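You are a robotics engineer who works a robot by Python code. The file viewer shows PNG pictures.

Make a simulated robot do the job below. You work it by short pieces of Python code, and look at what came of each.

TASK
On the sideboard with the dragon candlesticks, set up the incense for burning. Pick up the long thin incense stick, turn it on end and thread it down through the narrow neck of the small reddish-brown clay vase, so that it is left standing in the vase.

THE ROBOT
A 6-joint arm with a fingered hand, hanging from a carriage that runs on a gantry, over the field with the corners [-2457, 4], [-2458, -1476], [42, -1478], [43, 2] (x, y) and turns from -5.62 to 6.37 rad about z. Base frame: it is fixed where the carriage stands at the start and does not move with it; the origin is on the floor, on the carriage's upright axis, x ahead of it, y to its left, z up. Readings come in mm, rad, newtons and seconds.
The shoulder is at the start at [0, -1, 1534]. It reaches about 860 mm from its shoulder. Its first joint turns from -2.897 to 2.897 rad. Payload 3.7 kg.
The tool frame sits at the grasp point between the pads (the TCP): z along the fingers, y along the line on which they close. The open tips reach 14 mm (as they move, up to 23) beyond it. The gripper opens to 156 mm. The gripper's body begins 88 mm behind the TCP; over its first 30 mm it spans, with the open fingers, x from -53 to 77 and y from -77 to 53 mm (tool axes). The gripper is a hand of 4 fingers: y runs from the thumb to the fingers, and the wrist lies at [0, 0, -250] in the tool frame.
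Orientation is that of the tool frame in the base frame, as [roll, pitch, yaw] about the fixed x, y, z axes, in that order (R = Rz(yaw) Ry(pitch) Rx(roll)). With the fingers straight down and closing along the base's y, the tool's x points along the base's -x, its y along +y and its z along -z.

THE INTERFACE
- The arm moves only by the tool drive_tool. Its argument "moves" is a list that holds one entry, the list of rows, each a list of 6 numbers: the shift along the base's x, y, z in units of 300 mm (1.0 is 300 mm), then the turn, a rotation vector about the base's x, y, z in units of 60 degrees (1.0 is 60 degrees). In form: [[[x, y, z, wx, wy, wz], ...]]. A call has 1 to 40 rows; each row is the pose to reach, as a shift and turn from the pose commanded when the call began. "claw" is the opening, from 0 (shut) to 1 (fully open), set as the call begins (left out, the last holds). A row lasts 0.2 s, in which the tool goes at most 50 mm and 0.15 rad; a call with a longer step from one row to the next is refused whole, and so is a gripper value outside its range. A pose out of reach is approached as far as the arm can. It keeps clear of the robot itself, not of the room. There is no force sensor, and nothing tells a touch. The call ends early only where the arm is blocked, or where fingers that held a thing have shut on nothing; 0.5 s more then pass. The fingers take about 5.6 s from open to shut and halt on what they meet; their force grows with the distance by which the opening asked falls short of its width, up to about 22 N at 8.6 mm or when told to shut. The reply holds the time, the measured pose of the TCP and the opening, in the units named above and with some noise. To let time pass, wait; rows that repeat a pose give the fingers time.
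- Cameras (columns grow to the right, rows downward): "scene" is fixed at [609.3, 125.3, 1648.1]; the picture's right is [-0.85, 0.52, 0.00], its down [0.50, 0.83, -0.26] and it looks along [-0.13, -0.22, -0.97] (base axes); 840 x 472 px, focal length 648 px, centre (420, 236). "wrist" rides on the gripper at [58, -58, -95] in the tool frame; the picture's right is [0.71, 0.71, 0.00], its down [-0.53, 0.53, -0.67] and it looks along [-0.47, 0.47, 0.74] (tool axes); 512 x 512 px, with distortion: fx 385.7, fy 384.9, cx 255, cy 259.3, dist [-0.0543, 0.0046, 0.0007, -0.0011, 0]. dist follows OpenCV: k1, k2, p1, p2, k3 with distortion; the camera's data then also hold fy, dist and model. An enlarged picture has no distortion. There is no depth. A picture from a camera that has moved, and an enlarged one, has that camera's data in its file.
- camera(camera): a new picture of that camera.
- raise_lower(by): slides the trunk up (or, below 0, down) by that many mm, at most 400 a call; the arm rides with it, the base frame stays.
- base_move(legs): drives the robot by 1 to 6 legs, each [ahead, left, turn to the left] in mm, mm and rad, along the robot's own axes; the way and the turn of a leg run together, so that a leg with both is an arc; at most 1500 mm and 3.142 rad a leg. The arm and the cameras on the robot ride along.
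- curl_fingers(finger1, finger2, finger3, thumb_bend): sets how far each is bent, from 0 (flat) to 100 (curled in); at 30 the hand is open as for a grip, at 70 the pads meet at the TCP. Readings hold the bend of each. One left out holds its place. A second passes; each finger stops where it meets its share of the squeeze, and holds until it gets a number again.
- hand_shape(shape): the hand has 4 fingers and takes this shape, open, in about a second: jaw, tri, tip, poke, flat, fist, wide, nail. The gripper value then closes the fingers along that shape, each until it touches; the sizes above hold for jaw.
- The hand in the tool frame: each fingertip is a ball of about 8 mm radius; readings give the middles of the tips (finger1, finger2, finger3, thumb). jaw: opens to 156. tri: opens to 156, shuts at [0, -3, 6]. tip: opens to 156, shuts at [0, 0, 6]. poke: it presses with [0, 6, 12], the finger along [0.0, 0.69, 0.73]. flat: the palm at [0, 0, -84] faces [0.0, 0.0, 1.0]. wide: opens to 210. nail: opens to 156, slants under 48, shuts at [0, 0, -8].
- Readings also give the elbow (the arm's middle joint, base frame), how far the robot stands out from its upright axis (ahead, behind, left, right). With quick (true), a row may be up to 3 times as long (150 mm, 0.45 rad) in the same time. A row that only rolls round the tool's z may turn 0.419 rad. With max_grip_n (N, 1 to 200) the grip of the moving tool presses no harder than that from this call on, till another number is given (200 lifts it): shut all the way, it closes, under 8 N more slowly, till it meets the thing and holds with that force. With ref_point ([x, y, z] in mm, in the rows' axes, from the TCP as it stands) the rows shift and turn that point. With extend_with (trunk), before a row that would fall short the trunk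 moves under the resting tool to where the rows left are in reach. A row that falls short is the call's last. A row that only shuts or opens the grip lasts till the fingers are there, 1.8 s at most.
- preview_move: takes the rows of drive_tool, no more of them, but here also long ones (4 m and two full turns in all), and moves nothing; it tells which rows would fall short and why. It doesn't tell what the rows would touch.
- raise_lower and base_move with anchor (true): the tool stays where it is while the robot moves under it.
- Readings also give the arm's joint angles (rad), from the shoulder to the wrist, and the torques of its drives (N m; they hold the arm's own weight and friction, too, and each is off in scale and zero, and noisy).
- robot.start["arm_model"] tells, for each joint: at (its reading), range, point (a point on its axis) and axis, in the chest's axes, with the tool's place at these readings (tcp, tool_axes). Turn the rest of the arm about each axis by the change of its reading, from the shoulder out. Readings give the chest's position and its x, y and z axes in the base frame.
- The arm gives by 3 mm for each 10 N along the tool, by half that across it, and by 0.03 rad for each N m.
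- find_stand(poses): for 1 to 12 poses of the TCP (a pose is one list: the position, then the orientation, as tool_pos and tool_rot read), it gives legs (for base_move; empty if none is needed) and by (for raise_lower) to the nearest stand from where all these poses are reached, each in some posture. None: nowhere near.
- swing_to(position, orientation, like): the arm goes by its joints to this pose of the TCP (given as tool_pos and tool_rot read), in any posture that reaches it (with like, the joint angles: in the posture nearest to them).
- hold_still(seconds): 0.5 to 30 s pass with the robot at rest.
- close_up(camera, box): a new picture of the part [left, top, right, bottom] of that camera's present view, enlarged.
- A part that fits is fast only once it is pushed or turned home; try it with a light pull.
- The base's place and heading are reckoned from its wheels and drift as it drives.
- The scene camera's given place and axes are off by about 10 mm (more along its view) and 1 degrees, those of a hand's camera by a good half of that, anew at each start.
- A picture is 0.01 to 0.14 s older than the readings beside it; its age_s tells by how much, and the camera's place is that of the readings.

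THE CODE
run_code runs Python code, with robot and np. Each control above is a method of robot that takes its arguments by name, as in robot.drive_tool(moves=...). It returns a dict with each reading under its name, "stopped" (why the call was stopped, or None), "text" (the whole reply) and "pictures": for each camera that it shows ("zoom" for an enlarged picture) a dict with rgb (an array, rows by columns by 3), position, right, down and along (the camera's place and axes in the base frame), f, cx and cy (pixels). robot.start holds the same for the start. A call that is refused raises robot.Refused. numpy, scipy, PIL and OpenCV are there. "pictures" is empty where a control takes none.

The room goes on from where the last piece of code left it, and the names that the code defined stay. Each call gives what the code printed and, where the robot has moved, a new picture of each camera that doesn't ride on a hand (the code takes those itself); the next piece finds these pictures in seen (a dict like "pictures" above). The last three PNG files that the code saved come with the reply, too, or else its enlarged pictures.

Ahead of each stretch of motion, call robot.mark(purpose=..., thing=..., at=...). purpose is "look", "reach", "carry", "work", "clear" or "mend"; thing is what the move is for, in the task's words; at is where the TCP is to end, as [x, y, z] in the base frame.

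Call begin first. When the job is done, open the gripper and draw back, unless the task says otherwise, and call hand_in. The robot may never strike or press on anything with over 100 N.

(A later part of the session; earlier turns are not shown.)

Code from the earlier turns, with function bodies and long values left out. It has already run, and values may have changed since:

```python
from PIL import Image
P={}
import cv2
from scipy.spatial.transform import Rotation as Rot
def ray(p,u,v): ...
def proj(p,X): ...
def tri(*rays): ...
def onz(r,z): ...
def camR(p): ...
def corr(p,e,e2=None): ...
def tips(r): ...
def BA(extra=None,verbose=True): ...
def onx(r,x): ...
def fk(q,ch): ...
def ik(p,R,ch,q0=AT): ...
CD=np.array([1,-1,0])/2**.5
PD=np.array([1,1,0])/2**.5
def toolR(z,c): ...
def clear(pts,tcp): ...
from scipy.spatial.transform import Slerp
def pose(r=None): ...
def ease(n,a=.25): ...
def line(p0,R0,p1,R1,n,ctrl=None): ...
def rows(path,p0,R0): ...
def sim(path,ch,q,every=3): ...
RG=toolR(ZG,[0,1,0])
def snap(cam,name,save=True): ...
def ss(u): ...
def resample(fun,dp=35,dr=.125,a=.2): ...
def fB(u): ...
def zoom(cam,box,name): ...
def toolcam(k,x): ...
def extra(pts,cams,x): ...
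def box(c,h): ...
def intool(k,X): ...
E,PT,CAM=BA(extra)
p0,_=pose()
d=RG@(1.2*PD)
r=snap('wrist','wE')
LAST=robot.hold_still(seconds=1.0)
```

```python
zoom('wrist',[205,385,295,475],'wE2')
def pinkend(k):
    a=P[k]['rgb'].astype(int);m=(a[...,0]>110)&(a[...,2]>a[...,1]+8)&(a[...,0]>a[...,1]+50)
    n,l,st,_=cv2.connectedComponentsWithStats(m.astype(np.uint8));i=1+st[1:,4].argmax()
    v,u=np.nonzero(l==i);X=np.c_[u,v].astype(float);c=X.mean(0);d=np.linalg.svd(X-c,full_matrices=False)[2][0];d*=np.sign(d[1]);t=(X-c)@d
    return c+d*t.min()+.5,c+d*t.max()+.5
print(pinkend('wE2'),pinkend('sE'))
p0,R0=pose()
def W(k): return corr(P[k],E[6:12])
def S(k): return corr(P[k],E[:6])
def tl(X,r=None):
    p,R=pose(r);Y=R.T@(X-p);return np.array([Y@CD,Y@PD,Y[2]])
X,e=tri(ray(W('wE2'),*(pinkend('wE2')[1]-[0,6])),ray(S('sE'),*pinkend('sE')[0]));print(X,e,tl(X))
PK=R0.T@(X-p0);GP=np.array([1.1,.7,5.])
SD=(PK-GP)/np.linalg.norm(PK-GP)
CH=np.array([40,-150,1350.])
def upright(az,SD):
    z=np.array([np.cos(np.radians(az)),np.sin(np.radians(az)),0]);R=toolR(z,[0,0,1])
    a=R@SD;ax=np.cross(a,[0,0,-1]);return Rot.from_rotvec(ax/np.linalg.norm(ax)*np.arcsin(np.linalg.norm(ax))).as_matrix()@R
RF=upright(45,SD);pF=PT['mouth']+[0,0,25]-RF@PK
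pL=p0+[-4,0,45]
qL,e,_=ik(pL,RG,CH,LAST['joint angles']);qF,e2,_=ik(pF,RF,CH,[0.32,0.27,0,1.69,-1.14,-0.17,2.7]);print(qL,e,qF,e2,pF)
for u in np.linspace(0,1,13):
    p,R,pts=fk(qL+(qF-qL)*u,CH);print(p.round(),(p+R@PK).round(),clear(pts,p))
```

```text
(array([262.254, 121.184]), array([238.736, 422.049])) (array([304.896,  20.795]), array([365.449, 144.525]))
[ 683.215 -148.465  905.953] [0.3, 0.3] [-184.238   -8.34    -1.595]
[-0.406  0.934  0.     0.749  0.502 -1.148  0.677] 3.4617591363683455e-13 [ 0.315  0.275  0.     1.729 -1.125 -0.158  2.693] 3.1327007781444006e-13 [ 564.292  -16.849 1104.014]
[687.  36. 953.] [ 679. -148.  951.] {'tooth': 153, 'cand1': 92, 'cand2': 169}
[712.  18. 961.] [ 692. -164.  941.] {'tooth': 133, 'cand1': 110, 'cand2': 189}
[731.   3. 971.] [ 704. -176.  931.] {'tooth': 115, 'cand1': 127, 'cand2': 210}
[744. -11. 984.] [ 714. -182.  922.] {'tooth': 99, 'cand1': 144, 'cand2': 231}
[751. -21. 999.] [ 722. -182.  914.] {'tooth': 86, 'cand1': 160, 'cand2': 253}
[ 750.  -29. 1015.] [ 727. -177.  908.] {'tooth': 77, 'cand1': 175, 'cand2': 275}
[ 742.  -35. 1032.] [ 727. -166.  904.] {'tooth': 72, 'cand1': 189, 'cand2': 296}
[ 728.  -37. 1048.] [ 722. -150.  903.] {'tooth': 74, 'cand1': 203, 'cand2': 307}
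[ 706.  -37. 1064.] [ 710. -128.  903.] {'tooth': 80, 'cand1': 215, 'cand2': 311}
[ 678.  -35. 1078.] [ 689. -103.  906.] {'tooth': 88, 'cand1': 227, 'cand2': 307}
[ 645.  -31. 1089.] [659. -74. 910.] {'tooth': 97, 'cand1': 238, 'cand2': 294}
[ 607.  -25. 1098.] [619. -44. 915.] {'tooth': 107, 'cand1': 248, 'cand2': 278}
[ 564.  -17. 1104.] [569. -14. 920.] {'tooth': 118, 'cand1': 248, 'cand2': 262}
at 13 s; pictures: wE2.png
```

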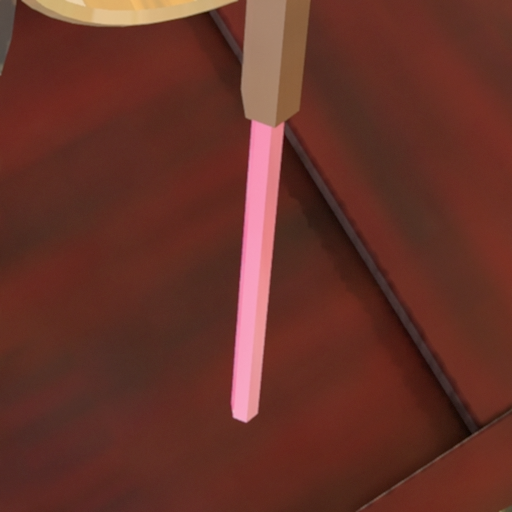

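```python
p0,_=pose();R0=RG
slC=Slerp([0,1],Rot.from_matrix([R0,RF]))
def bez(c,u): c=np.array(c,float);return (1-u)**3*c[0]+3*u*(1-u)**2*c[1]+3*u*u*(1-u)*c[2]+u**3*c[3]
def fC(u):
    w=np.clip((u-.08)/.92,0,1);w=ss(w)
    return bez([p0,p0+[0,0,95],[665,5,1150],pF],u),slC(w).as_matrix()
pathC=resample(fC,dp=16,dr=.085)
q=np.array(LAST['joint angles'])
for p,R in pathC:
    q,e,pts=ik(p,R,CH,q);print(p.round(),(p+R@PK).round(),q.round(2),round(e,1),clear(pts,p)['tooth'])
print(robot.preview_move(moves=rows(pathC,p0,R0))['text'])
```

```text
[691.  36. 912.] [ 683. -148.  909.] [-0.38  0.97  0.    0.52  0.34 -0.97  0.84] 0.0 164
[691.  36. 919.] [ 683. -149.  916.] [-0.39  0.96  0.    0.56  0.36 -1.    0.82] 0.0 161
[690.  35. 928.] [ 682. -149.  925.] [-0.39  0.95  0.    0.62  0.39 -1.04  0.79] 0.0 158
[690.  35. 940.] [ 682. -149.  936.] [-0.39  0.94  0.    0.69  0.43 -1.1   0.75] 0.0 155
[689.  34. 955.] [ 680. -150.  947.] [-0.39  0.92  0.    0.79  0.44 -1.17  0.73] 0.0 147
[687.  32. 970.] [ 678. -151.  953.] [-0.36  0.88  0.    0.92  0.41 -1.24  0.76] 0.0 134
[685.  31. 985.] [ 675. -151.  957.] [-0.32  0.84  0.    1.05  0.24 -1.32  0.91] 0.0 119
[ 683.   29. 1000.] [ 671. -150.  957.] [-0.23  0.81  0.    1.15 -0.24 -1.36  1.34] 0.0 111
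[ 680.   27. 1013.] [ 668. -148.  956.] [-0.14  0.82  0.    1.17 -0.67 -1.32  1.74] 0.0 122
[ 677.   25. 1024.] [ 665. -145.  953.] [-0.09  0.84  0.    1.18 -0.91 -1.25  1.98] 0.0 130
[ 674.   23. 1035.] [ 661. -140.  950.] [-0.04  0.84  0.    1.21 -1.06 -1.19  2.14] 0.0 135
[ 671.   21. 1044.] [ 658. -135.  946.] [-0.01  0.83  0.    1.24 -1.15 -1.11  2.26] 0.0 136
[ 668.   19. 1053.] [ 655. -128.  943.] [ 0.03  0.81  0.    1.28 -1.21 -1.04  2.34] 0.0 136
[ 664.   17. 1062.] [ 652. -121.  939.] [ 0.06  0.79  0.    1.32 -1.25 -0.97  2.41] 0.0 134
[ 660.   15. 1069.] [ 648. -112.  936.] [ 0.09  0.76  0.    1.36 -1.26 -0.89  2.46] 0.0 131
[ 656.   13. 1077.] [ 645. -103.  934.] [ 0.12  0.73  0.    1.4  -1.27 -0.82  2.5 ] 0.0 127
[ 651.   11. 1084.] [642. -93. 932.] [ 0.14  0.7   0.    1.44 -1.26 -0.74  2.54] 0.0 124
[ 646.    8. 1090.] [638. -83. 930.] [ 0.17  0.66  0.    1.47 -1.25 -0.67  2.57] 0.0 120
[ 641.    6. 1096.] [634. -72. 929.] [ 0.19  0.62  0.    1.5  -1.23 -0.59  2.59] 0.0 116
[ 634.    4. 1101.] [629. -61. 928.] [ 0.21  0.58  0.    1.53 -1.21 -0.52  2.61] 0.0 113
[ 627.    1. 1106.] [624. -49. 928.] [ 0.22  0.54  0.    1.56 -1.19 -0.44  2.63] 0.0 110
[ 618.   -2. 1110.] [617. -38. 929.] [ 0.24  0.49  0.    1.59 -1.16 -0.37  2.65] 0.0 109
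[ 607.   -6. 1112.] [608. -26. 929.] [ 0.26  0.43  0.    1.62 -1.13 -0.29  2.67] 0.0 109
[ 594.  -10. 1112.] [596. -17. 928.] [ 0.27  0.38  0.    1.65 -1.12 -0.23  2.68] 0.0 111
[ 582.  -13. 1110.] [586. -14. 926.] [ 0.29  0.33  0.    1.68 -1.11 -0.19  2.69] 0.0 113
[ 573.  -15. 1108.] [578. -13. 923.] [ 0.3   0.3   0.    1.7  -1.11 -0.17  2.69] 0.0 115
[ 568.  -16. 1105.] [572. -14. 921.] [ 0.31  0.29  0.    1.72 -1.12 -0.16  2.69] 0.0 117
[ 564.  -17. 1104.] [569. -14. 920.] [ 0.31  0.28  0.    1.73 -1.13 -0.16  2.69] 0.0 118
every row is in reach
fingertips at the last pose, as now bent (base frame): [[575.0, -18.0, 1112.0], [575.0, -19.0, 1098.0], [562.0, -7.0, 1098.0], [563.0, -6.0, 1111.0]]
at 13 s; pictures: scene
```

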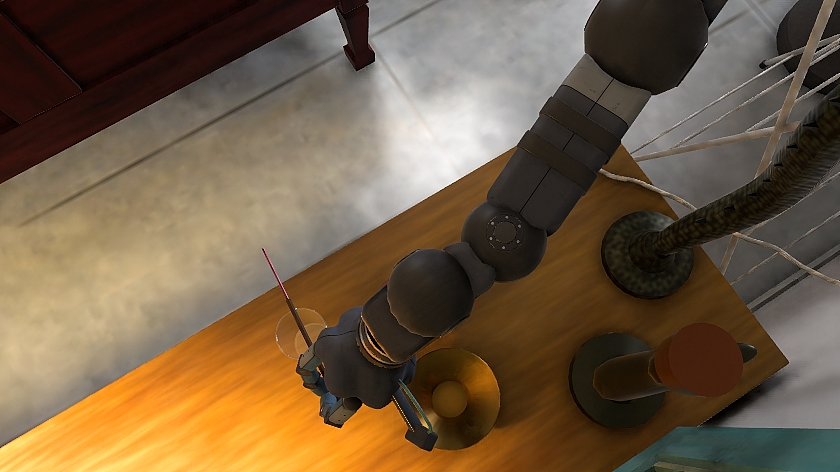

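```python
robot.mark(purpose='carry',thing='incense stick',at=[float(v) for v in pF.round()])
pL=p0+[0,0,32]
LAST=robot.drive_tool(moves=rows(line(p0,RG,pL,RG,4),p0,RG));print(LAST['text']);R6=dict(LAST)
snap('wrist','wF');zoom('wrist',[205,385,295,475],'wF2');zoom('scene',[240,230,380,420],'sF')
X,e=tri(ray(W('wF2'),*(pinkend('wF2')[1]-[0,6])),ray(S('sF'),*pinkend('sF')[0]));print(X,e,tl(X))
```

```text
time_s: 14.1
tool_pos: [691.2, 37.7, 939.6]
tool_rot: [2.754, -0.359, 0.86]
width: 8.0
shape: jaw
bend: [68.0, 68.0, 69.0, 68.0]
fingertips: [[12.0, 2.0, 5.9], [0.9, 12.2, 6.4], [-10.3, -1.4, 5.6], [0.6, -9.7, 5.9]]
joint angles: [-0.4, 0.956, 0.0, 0.654, 0.428, -1.084, 0.752]
joint torques: [0.2, 22.58, 0.52, 4.92, -0.05, 0.72, -0.07]
elbow: [314.3, -35.3, 1181.5]
joints allow a turn about the tool's z of: [2.269, -3.665]
trunk travel left (down, up): [-417.0, 262.0]
robot x, y, heading: [41.1, -150.0, 0.004]
stands out: [678.0, 94.0, 303.0, 94.0]
chest position: [40.1, -151.8, 1348.6]
chest axes: [[1.0, -0.0001, -0.0001], [0.0001, 1.0, 0.0], [0.0001, 0.0, 1.0]]
[ 685.908 -148.466  937.641] [1.0, 1.0] [-186.145   -6.203   -0.924]
at 14 s; pictures: scene, wF.png, wF2.png, sF.png
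```

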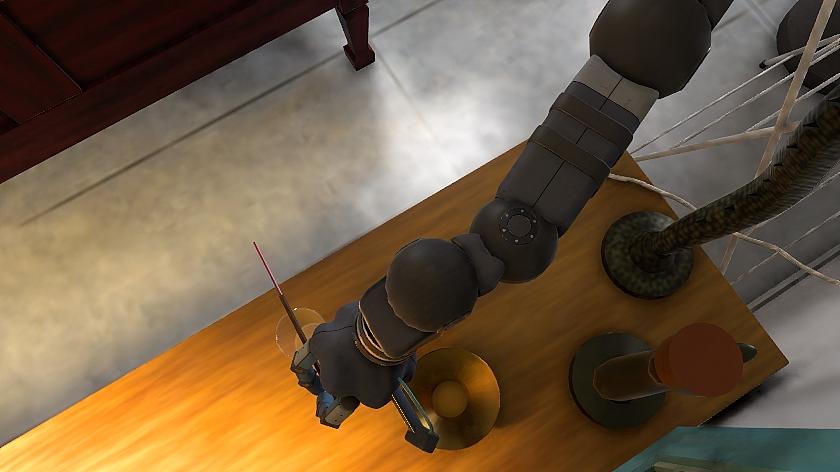

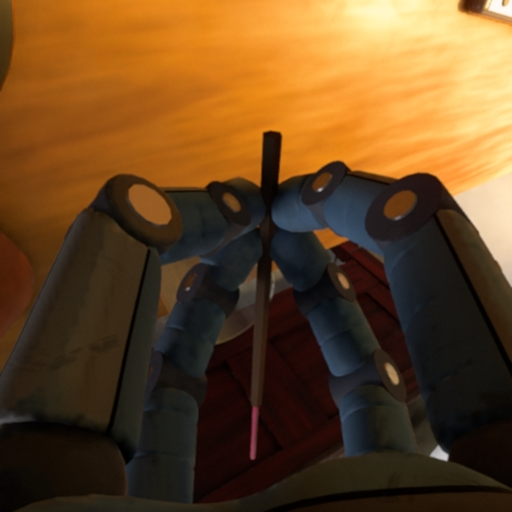

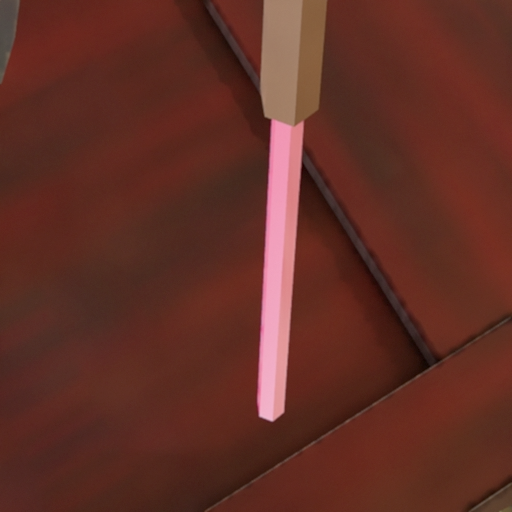

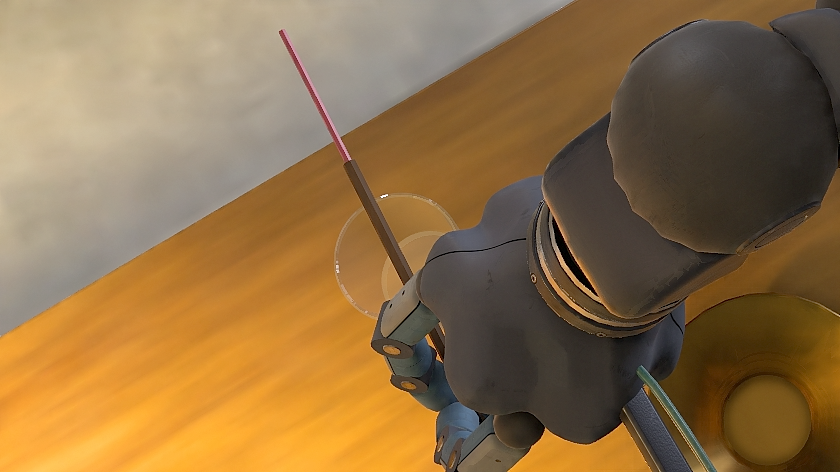

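```python
PK=-185.2*CD-5.6*PD+np.array([0,0,-1.2]);SD=(PK-GP)/np.linalg.norm(PK-GP)
RF=upright(47,SD);pF=PT['mouth']+[0,0,22]-RF@PK
p0,_=pose();slC=Slerp([0,1],Rot.from_matrix([RG,RF]))
def fC(u): return bez([p0,p0+[0,0,60],[655,5,1150],pF],u),slC(float(ss(u))).as_matrix()
U=np.linspace(0,1,80);PP=[fC(u) for u in U];Q=[np.array(LAST['joint angles'])];mx=0;tc=999
for p,R in PP[1:]:
    q,e,pts=ik(p,R,CH,Q[-1]);Q.append(q);mx=max(mx,e);tc=min(tc,clear(pts,p)['tooth'])
c=np.r_[0,np.cumsum([max(np.linalg.norm(PP[i+1][0]-PP[i][0])/20,Rot.from_matrix(PP[i+1][1]@PP[i][1].T).magnitude()/.1,np.abs(Q[i+1]-Q[i]).max()/.24) for i in range(79)])]
n=int(np.ceil(c[-1]*1.17));pathC=[fC(float(np.interp(e*c[-1],c,U))) for e in ease(n,.18)]
print(n,mx,tc,[int((p+R@PK)[2]) for p,R in pathC],Q[-1])
pv=robot.preview_move(moves=rows(pathC,p0,RG))['text'];print(pv)
if pv.startswith('every') and tc>90 and min((p+R@PK)[2] for p,R in pathC)>914:
    robot.mark(purpose='carry',thing='incense stick',at=[float(v) for v in pF.round()])
    LAST=robot.drive_tool(moves=rows(pathC,p0,RG));print(LAST['text']);R7=dict(LAST)
    snap('wrist','wG');zoom('wrist',[200,385,310,495],'wG2');zoom('scene',[360,245,450,335],'sG')
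```

```text
23 3.982147046987863e-11 112 [942, 948, 952, 952, 951, 950, 948, 945, 941, 937, 933, 929, 926, 924, 923, 923, 923, 924, 926, 925, 922, 918, 916] [ 0.33   0.303  0.     1.683 -1.17  -0.134  2.7  ]
every row is in reach
fingertips at the last pose, as now bent (base frame): [[575.0, -20.0, 1111.0], [575.0, -20.0, 1096.0], [562.0, -9.0, 1096.0], [562.0, -9.0, 1110.0]]
time_s: 19.2
tool_pos: [564.0, -17.6, 1101.8]
tool_rot: [-1.521, -0.82, -0.784]
width: 8.1
shape: jaw
bend: [68.0, 68.0, 69.0, 68.0]
fingertips: [[12.0, 2.0, 5.9], [0.9, 12.2, 6.4], [-11.3, 0.1, 4.9], [0.6, -9.7, 5.9]]
joint angles: [0.33, 0.304, 0.0, 1.691, -1.173, -0.138, 2.709]
joint torques: [1.09, 11.66, 0.31, 4.97, 0.6, 1.27, -0.04]
elbow: [166.7, -196.9, 1036.9]
joints allow a turn about the tool's z of: [0.175, -5.585]
trunk travel left (down, up): [-417.0, 262.0]
robot x, y, heading: [41.1, -150.0, 0.004]
stands out: [549.0, 94.0, 156.0, 160.0]
chest position: [40.2, -151.8, 1348.6]
chest axes: [[1.0, -0.0001, 0.0001], [0.0001, 1.0, 0.0], [-0.0001, 0.0, 1.0]]
at 19 s; pictures: scene, wG.png, wG2.png, sG.png
```

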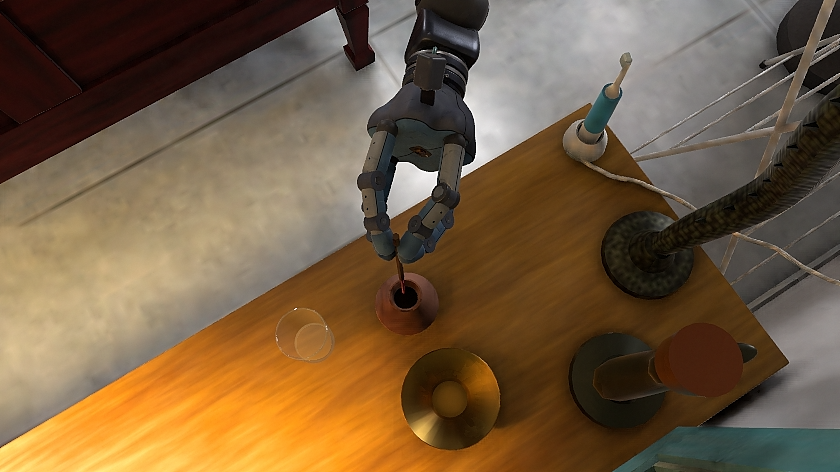

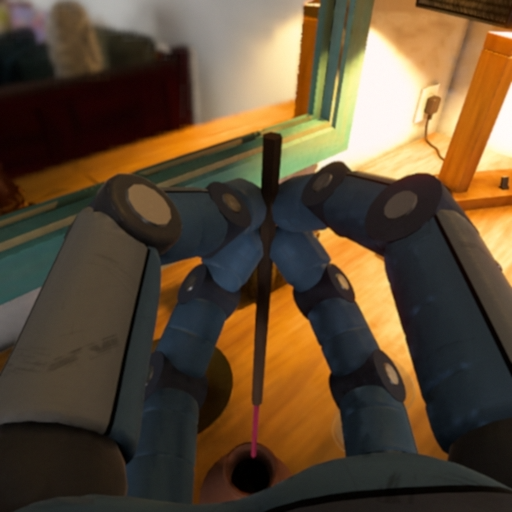

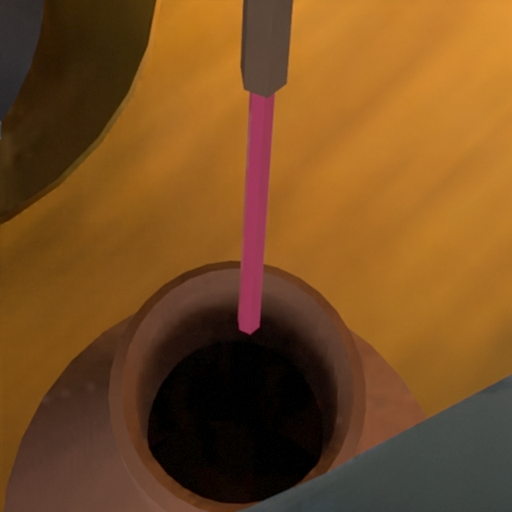

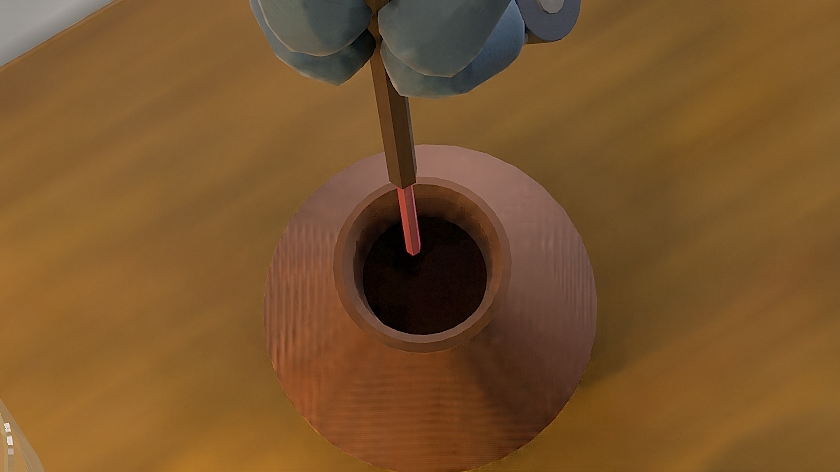

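```python
Xp,e=tri(ray(W('wG2'),249,328),ray(S('sG'),413.5,249));print('pink',Xp,e,tl(Xp))
Xj,e=tri(ray(W('wG2'),264,84),ray(S('sG'),403,176));print('joint',Xj,e)
Xm,e=tri(ray(W('wG2'),238,389),ray(S('sG'),422,264));print('mouth',Xm,e)
# board's front edge: scene line against wrist line
o,a=ray(S('s1'),0,312);_,b_=ray(S('s1'),533,0);n=np.cross(a,b_)
for k,uv in(('w1',(146,0)),('w1',(0,165)),('w4',(158,0)),('w4',(0,180))):
    o2,d=ray(W(k),*uv);print('edge',o2+d*((o-o2)@n)/(d@n))
print('glass bottom',tri(ray(S('s1'),431,255),ray(W('w3'),283,144)))
# vase profile: silhouette points nearest to its axis
def nearaxis(r):
    o,d=r;t=((PT['mouth'][:2]-o[:2])@d[:2])/(d[:2]@d[:2]);X=o+d*t;return np.linalg.norm(X[:2]-PT['mouth'][:2]).round(1),X[2].round(1)
print('belly',nearaxis(ray(W('w2'),67,255)),nearaxis(ray(W('w2'),417,232)))
for z in (795,800,805,810): print(z,[np.linalg.norm(onz(ray(W(k),*uv),z)[:2]-PT['mouth'][:2]).round(1) for k,uv in(('w2',(236,68)),('wA2',(150,41)))])
print('neck dia',125*770/P['sG']['f'])
a=(P['sG']['rgb'][170:360,330:520]/255.)**0.4*255
Image.fromarray(a.astype(np.uint8)).resize((570,570),Image.BICUBIC).save('in.png')
```

```text
pink [570.205 -14.401 916.608] [0.2, 0.2] [-185.277   -4.152    0.272]
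joint [568.801 -15.432 986.91 ] [0.3, 0.3]
mouth [569.07  -14.05  896.627] [0.2, 0.2]
edge [ 679.317 -128.836  808.543]
edge [ 792.515 -128.829  809.528]
edge [ 424.558 -128.285  808.27 ]
edge [ 558.513 -127.8    811.059]
glass bottom (array([693.928, -37.243, 809.82 ]), [1.0, 1.0])
belly (np.float64(38.5), np.float64(842.9)) (np.float64(39.6), np.float64(856.1))
795 [np.float64(22.6), np.float64(18.7)]
800 [np.float64(24.9), np.float64(21.9)]
805 [np.float64(27.2), np.float64(25.3)]
810 [np.float64(29.5), np.float64(28.8)]
neck dia 28.30466107925305
at 19 s; pictures: in.png
```

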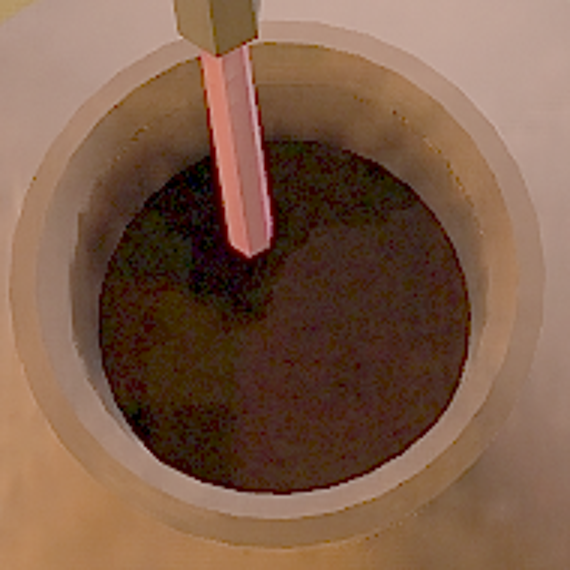

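```python
p0,R0=pose();PK=R0.T@(Xp-p0)
FW=R0[:,2]*[1,1,0];FW/=np.linalg.norm(FW)
up0=(Xj-Xp)/np.linalg.norm(Xj-Xp);up0b=R0@(GP-PK);up0b/=np.linalg.norm(up0b);print(up0,up0b)
t=np.radians(6.5);up1=np.array([0,0,np.cos(t)])+FW*np.sin(t)
ax=np.cross(up0b,up1);rv=ax/np.linalg.norm(ax)*np.arcsin(np.linalg.norm(ax))
foot=np.array([569.0,-14.1,817.])
def fD(u):
    X=Xp+(foot-Xp)*np.array([ss(u/.25),ss(u/.25),u]);R=Rot.from_rotvec(rv*ss((u-.25)/.75)).as_matrix()@R0
    return X-R@PK,R
pathD=[fD(u) for u in ease(15,.3)]
sim(pathD,CH,LAST['joint angles'],4)
pv=robot.preview_move(moves=rows(pathD,p0,R0))['text'];print(pv)
if pv.startswith('every'):
    robot.mark(purpose='carry',thing='incense stick',at=[float(v) for v in pathD[-1][0].round()])
    LAST=robot.drive_tool(moves=rows(pathD,p0,R0));print(LAST['text']);R8=dict(LAST)
    p,R=pose();print('foot',p+R@PK)
    snap('wrist','wH');zoom('wrist',[190,340,330,480],'wH2');zoom('scene',[360,245,450,335],'sH')
```

```text
[-0.02  -0.015  1.   ] [-0.01  -0.002  1.   ]
0 [ 564.  -18. 1100.] [ 0.33  0.3   0.    1.67 -1.17 -0.13  2.69] 0.0 [ 167. -194. 1036.] {'tooth': 121, 'cand1': 252, 'cand2': 265}
4 [ 563.  -17. 1073.] [ 0.33  0.28  0.    1.59 -1.16 -0.09  2.59] 0.0 [ 161. -192. 1034.] {'tooth': 120, 'cand1': 251, 'cand2': 262}
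8 [ 571.   -9. 1039.] [ 0.3   0.29  0.    1.48 -1.14 -0.12  2.51] 0.0 [ 166. -189. 1035.] {'tooth': 114, 'cand1': 252, 'cand2': 257}
12 [ 579.   -2. 1008.] [ 0.27  0.31  0.    1.38 -1.11 -0.14  2.43] 0.0 [ 172. -187. 1037.] {'tooth': 109, 'cand1': 250, 'cand2': 254}
14 [ 579.   -1. 1002.] [ 0.27  0.31  0.    1.35 -1.1  -0.13  2.41] 0.0 [ 172. -186. 1038.] {'tooth': 108, 'cand1': 250, 'cand2': 254}
every row is in reach
fingertips at the last pose, as now bent (base frame): [[590.0, -4.0, 1010.0], [589.0, -4.0, 995.0], [576.0, 6.0, 994.0], [578.0, 8.0, 1009.0]]
time_s: 22.6
tool_pos: [577.8, -3.6, 1002.9]
tool_rot: [-1.699, -0.814, -0.66]
width: 7.8
shape: jaw
bend: [68.0, 68.0, 69.0, 68.0]
fingertips: [[12.0, 2.0, 5.9], [0.9, 12.2, 6.4], [-11.3, 0.1, 4.9], [0.6, -9.7, 5.9]]
joint angles: [0.267, 0.307, 0.0, 1.365, -1.094, -0.134, 2.414]
joint torques: [0.67, 13.4, -0.32, 5.2, 0.1, 1.08, -0.04]
elbow: [172.5, -188.6, 1035.1]
joints allow a turn about the tool's z of: [0.524, -5.411]
trunk travel left (down, up): [-417.0, 262.0]
robot x, y, heading: [41.1, -150.0, 0.004]
stands out: [564.0, 94.0, 171.0, 138.0]
chest position: [40.2, -151.8, 1348.6]
chest axes: [[1.0, -0.0001, 0.0001], [0.0001, 1.0, 0.0], [-0.0001, 0.0, 1.0]]
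foot [568.249 -16.574 818.278]
at 23 s; pictures: scene, wH.png, wH2.png, sH.png
```

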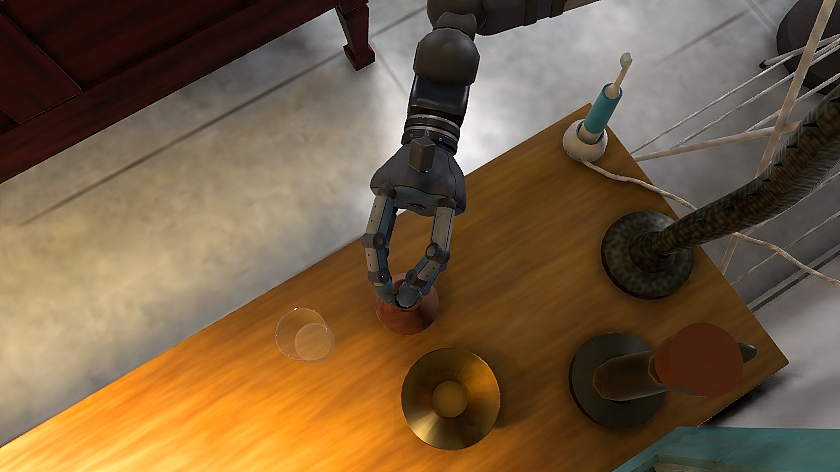

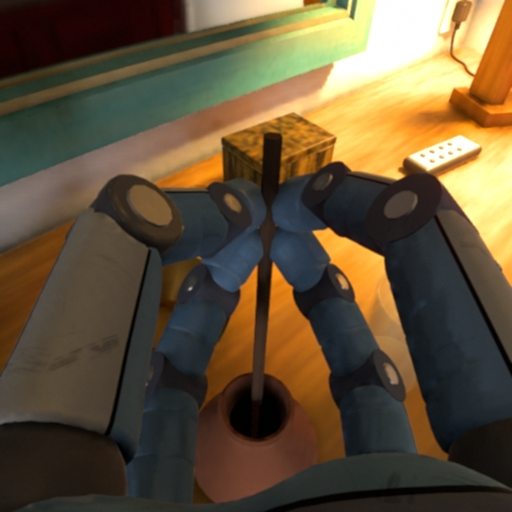

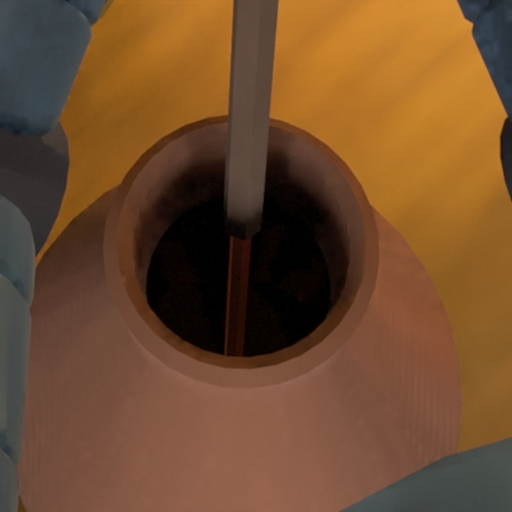

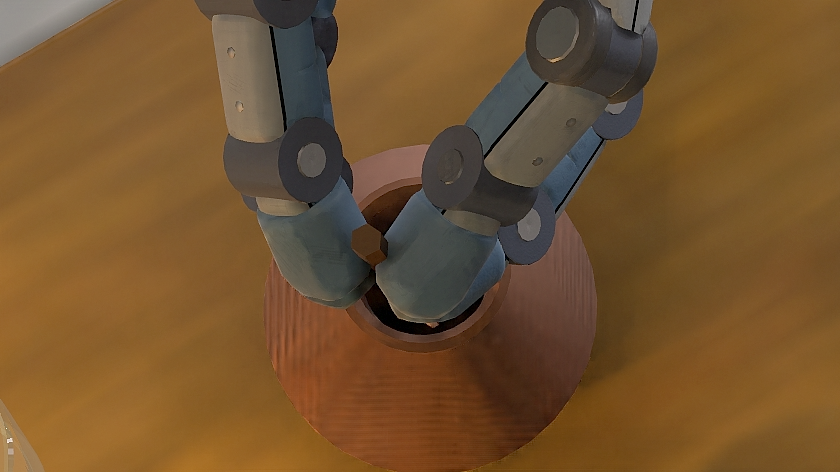

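```python
p0,R0=pose()
LAST=robot.drive_tool(moves=rows([(p0+[.5,1.5,-3],R0)],p0,R0));print(LAST['tool_pos'],LAST['fingertips'])
p0,R0=pose();pOut=p0-FW*95+[0,0,35]
robot.mark(purpose='clear',thing='incense stick',at=[float(v) for v in pOut.round()])
LAST=robot.drive_tool(moves=[[[0,0,0,0,0,0]]],claw=0.35);print(LAST['text'])
snap('wrist','wI');zoom('wrist',[190,340,330,480],'wI2');zoom('scene',[340,235,470,365],'sI')
```

```text
[578.9, -2.2, 999.7] [[12.0, 2.0, 5.9], [0.9, 12.2, 6.4], [-11.3, 0.1, 4.9], [0.6, -9.7, 5.9]]
time_s: 24.7
tool_pos: [578.6, -2.2, 999.4]
tool_rot: [-1.701, -0.814, -0.659]
width: 54.9
shape: jaw
bend: [56.0, 56.0, 56.0, 56.0]
fingertips: [[34.6, -0.6, 5.5], [0.0, 34.8, 6.7], [-35.1, -0.2, 6.8], [-0.3, -34.5, 6.8]]
joint angles: [0.264, 0.307, 0.0, 1.351, -1.091, -0.129, 2.403]
joint torques: [0.51, 12.73, 0.24, 4.83, -0.01, 1.22, -0.01]
elbow: [172.5, -188.6, 1035.1]
joints allow a turn about the tool's z of: [0.524, -5.411]
trunk travel left (down, up): [-417.0, 262.0]
robot x, y, heading: [41.1, -150.0, 0.004]
stands out: [576.0, 94.0, 187.0, 137.0]
chest position: [40.1, -151.8, 1348.6]
chest axes: [[1.0, -0.0001, 0.0], [0.0001, 1.0, 0.0], [0.0, 0.0, 1.0]]
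at 25 s; pictures: scene, wI.png, wI2.png, sI.png
```

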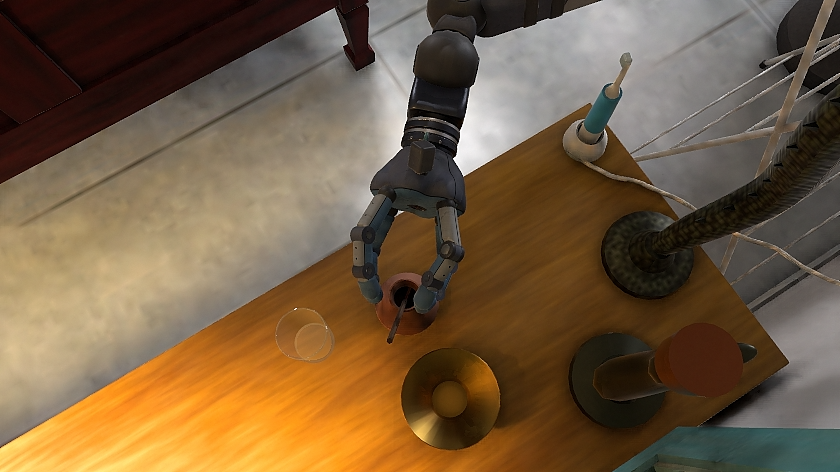

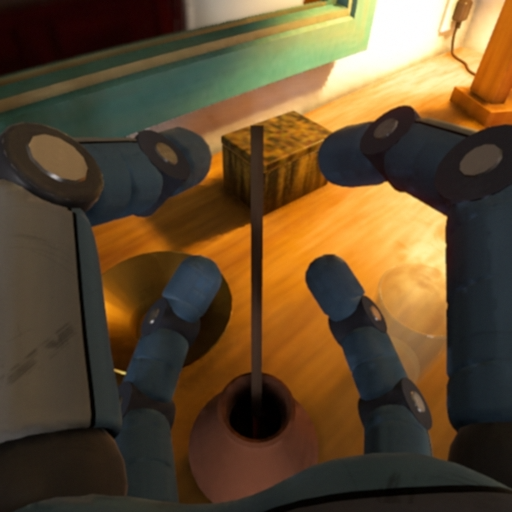

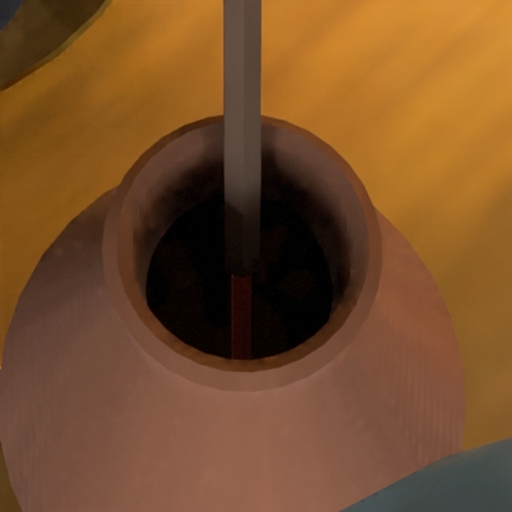

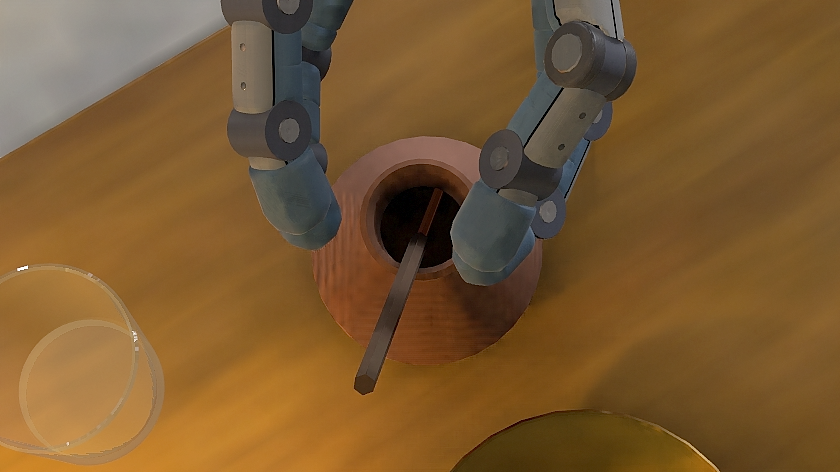

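```python
p0,R0=pose();pathE=line(p0,R0,pOut,R0,8)
sim(pathE,CH,LAST['joint angles'],4)
pv=robot.preview_move(moves=rows(pathE,p0,R0))['text'];print(pv)
if pv.startswith('every'):
    LAST=robot.drive_tool(moves=rows(pathE,p0,R0),claw=0.7);print(LAST['text'])
    snap('wrist','wJ');zoom('scene',[340,235,470,365],'sJ');snap('scene','sEnd',False)
    d=np.abs(P['sEnd']['rgb'].astype(int)-P['s0']['rgb']).clip(0,80)*3
    Image.fromarray(d.astype(np.uint8)).save('diff.png')
```

```text
0 [ 575.   -6. 1002.] [ 0.28  0.3   0.    1.38 -1.11 -0.14  2.42] 0.0 [ 167. -187. 1036.] {'tooth': 111, 'cand1': 252, 'cand2': 256}
4 [ 537.  -48. 1022.] [ 0.45  0.24  0.    1.58 -1.3  -0.16  2.56] 0.0 [ 142. -199. 1028.] {'tooth': 139, 'cand1': 252, 'cand2': 282}
7 [ 514.  -72. 1035.] [ 0.56  0.22  0.    1.67 -1.41 -0.15  2.64] 0.0 [ 132. -207. 1026.] {'tooth': 155, 'cand1': 255, 'cand2': 301}
every row is in reach
fingertips at the last pose, as now bent (base frame): [[538.0, -80.0, 1060.0], [536.0, -85.0, 1011.0], [500.0, -51.0, 1009.0], [502.0, -47.0, 1058.0]]
time_s: 26.8
tool_pos: [515.2, -71.0, 1035.2]
tool_rot: [-1.699, -0.814, -0.659]
width: 107.0
shape: jaw
bend: [42.0, 42.0, 42.0, 43.0]
fingertips: [[62.4, 0.0, 5.8], [0.2, 61.5, 6.8], [-61.9, -0.3, 5.7], [0.0, -62.4, 5.4]]
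joint angles: [0.548, 0.216, 0.0, 1.674, -1.403, -0.148, 2.642]
joint torques: [0.9, 10.87, 0.16, 4.24, 0.44, 1.24, -0.03]
elbow: [131.1, -208.3, 1025.8]
joints allow a turn about the tool's z of: [0.349, -5.585]
trunk travel left (down, up): [-417.0, 262.0]
robot x, y, heading: [41.1, -150.0, 0.004]
stands out: [527.0, 94.0, 133.0, 212.0]
chest position: [40.1, -151.7, 1348.6]
chest axes: [[1.0, -0.0001, 0.0], [0.0001, 1.0, 0.0], [0.0, 0.0, 1.0]]
at 27 s; pictures: scene, wJ.png, sJ.png, diff.png
```

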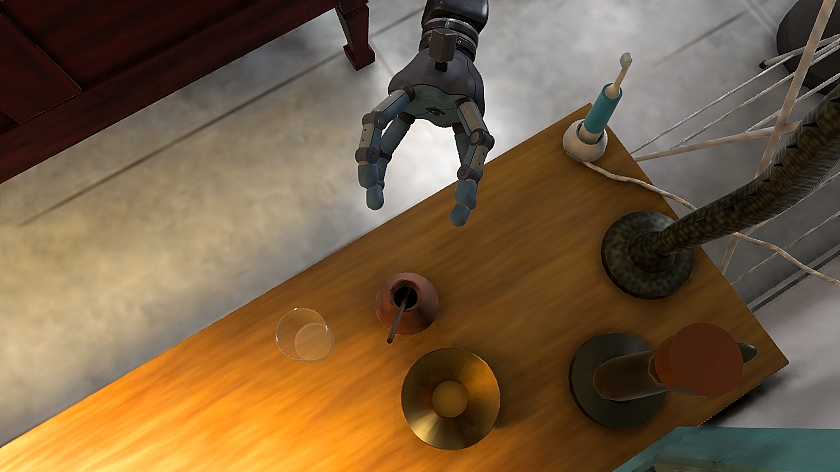

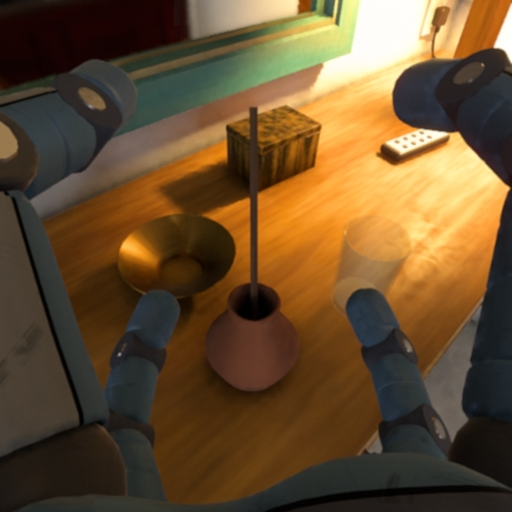

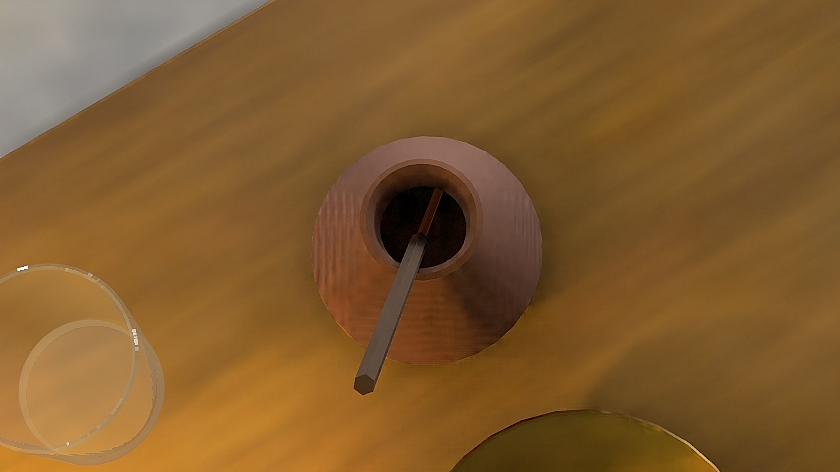

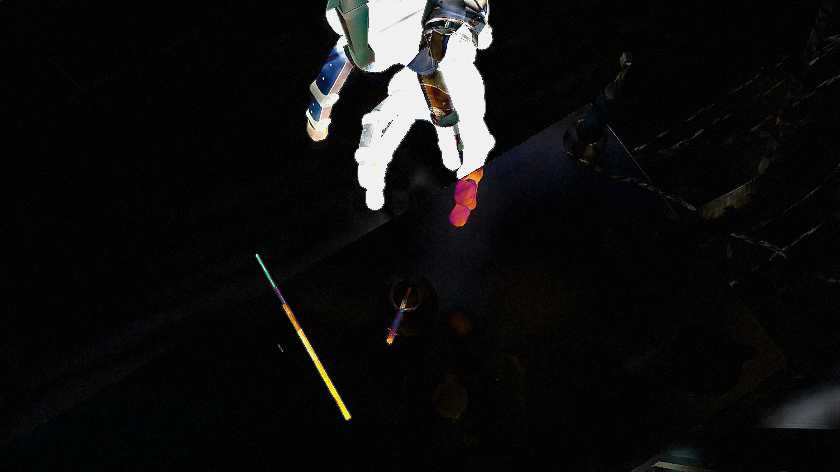

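```python
top,e=tri(ray(W('wJ'),253.5,108.5),ray(S('sJ'),365,384));jt,e2=tri(ray(W('wI2'),242,268),ray(S('sI'),419,239))
d=(top-jt)/np.linalg.norm(top-jt);print(top,e,jt,e2,'lean',np.degrees(np.arccos(d[2])),'foot',top-220*d)
```

```text
[ 612.121   36.348 1012.287] [0.1, 0.1] [571.879 -11.784 878.496] [0.1, 0.1] lean 25.123273889507047 foot [552.209 -35.311 813.1  ]
at 27 s; pictures: none, as the robot has not moved
```

Request:
hand_in()

```text
Handed in.
```

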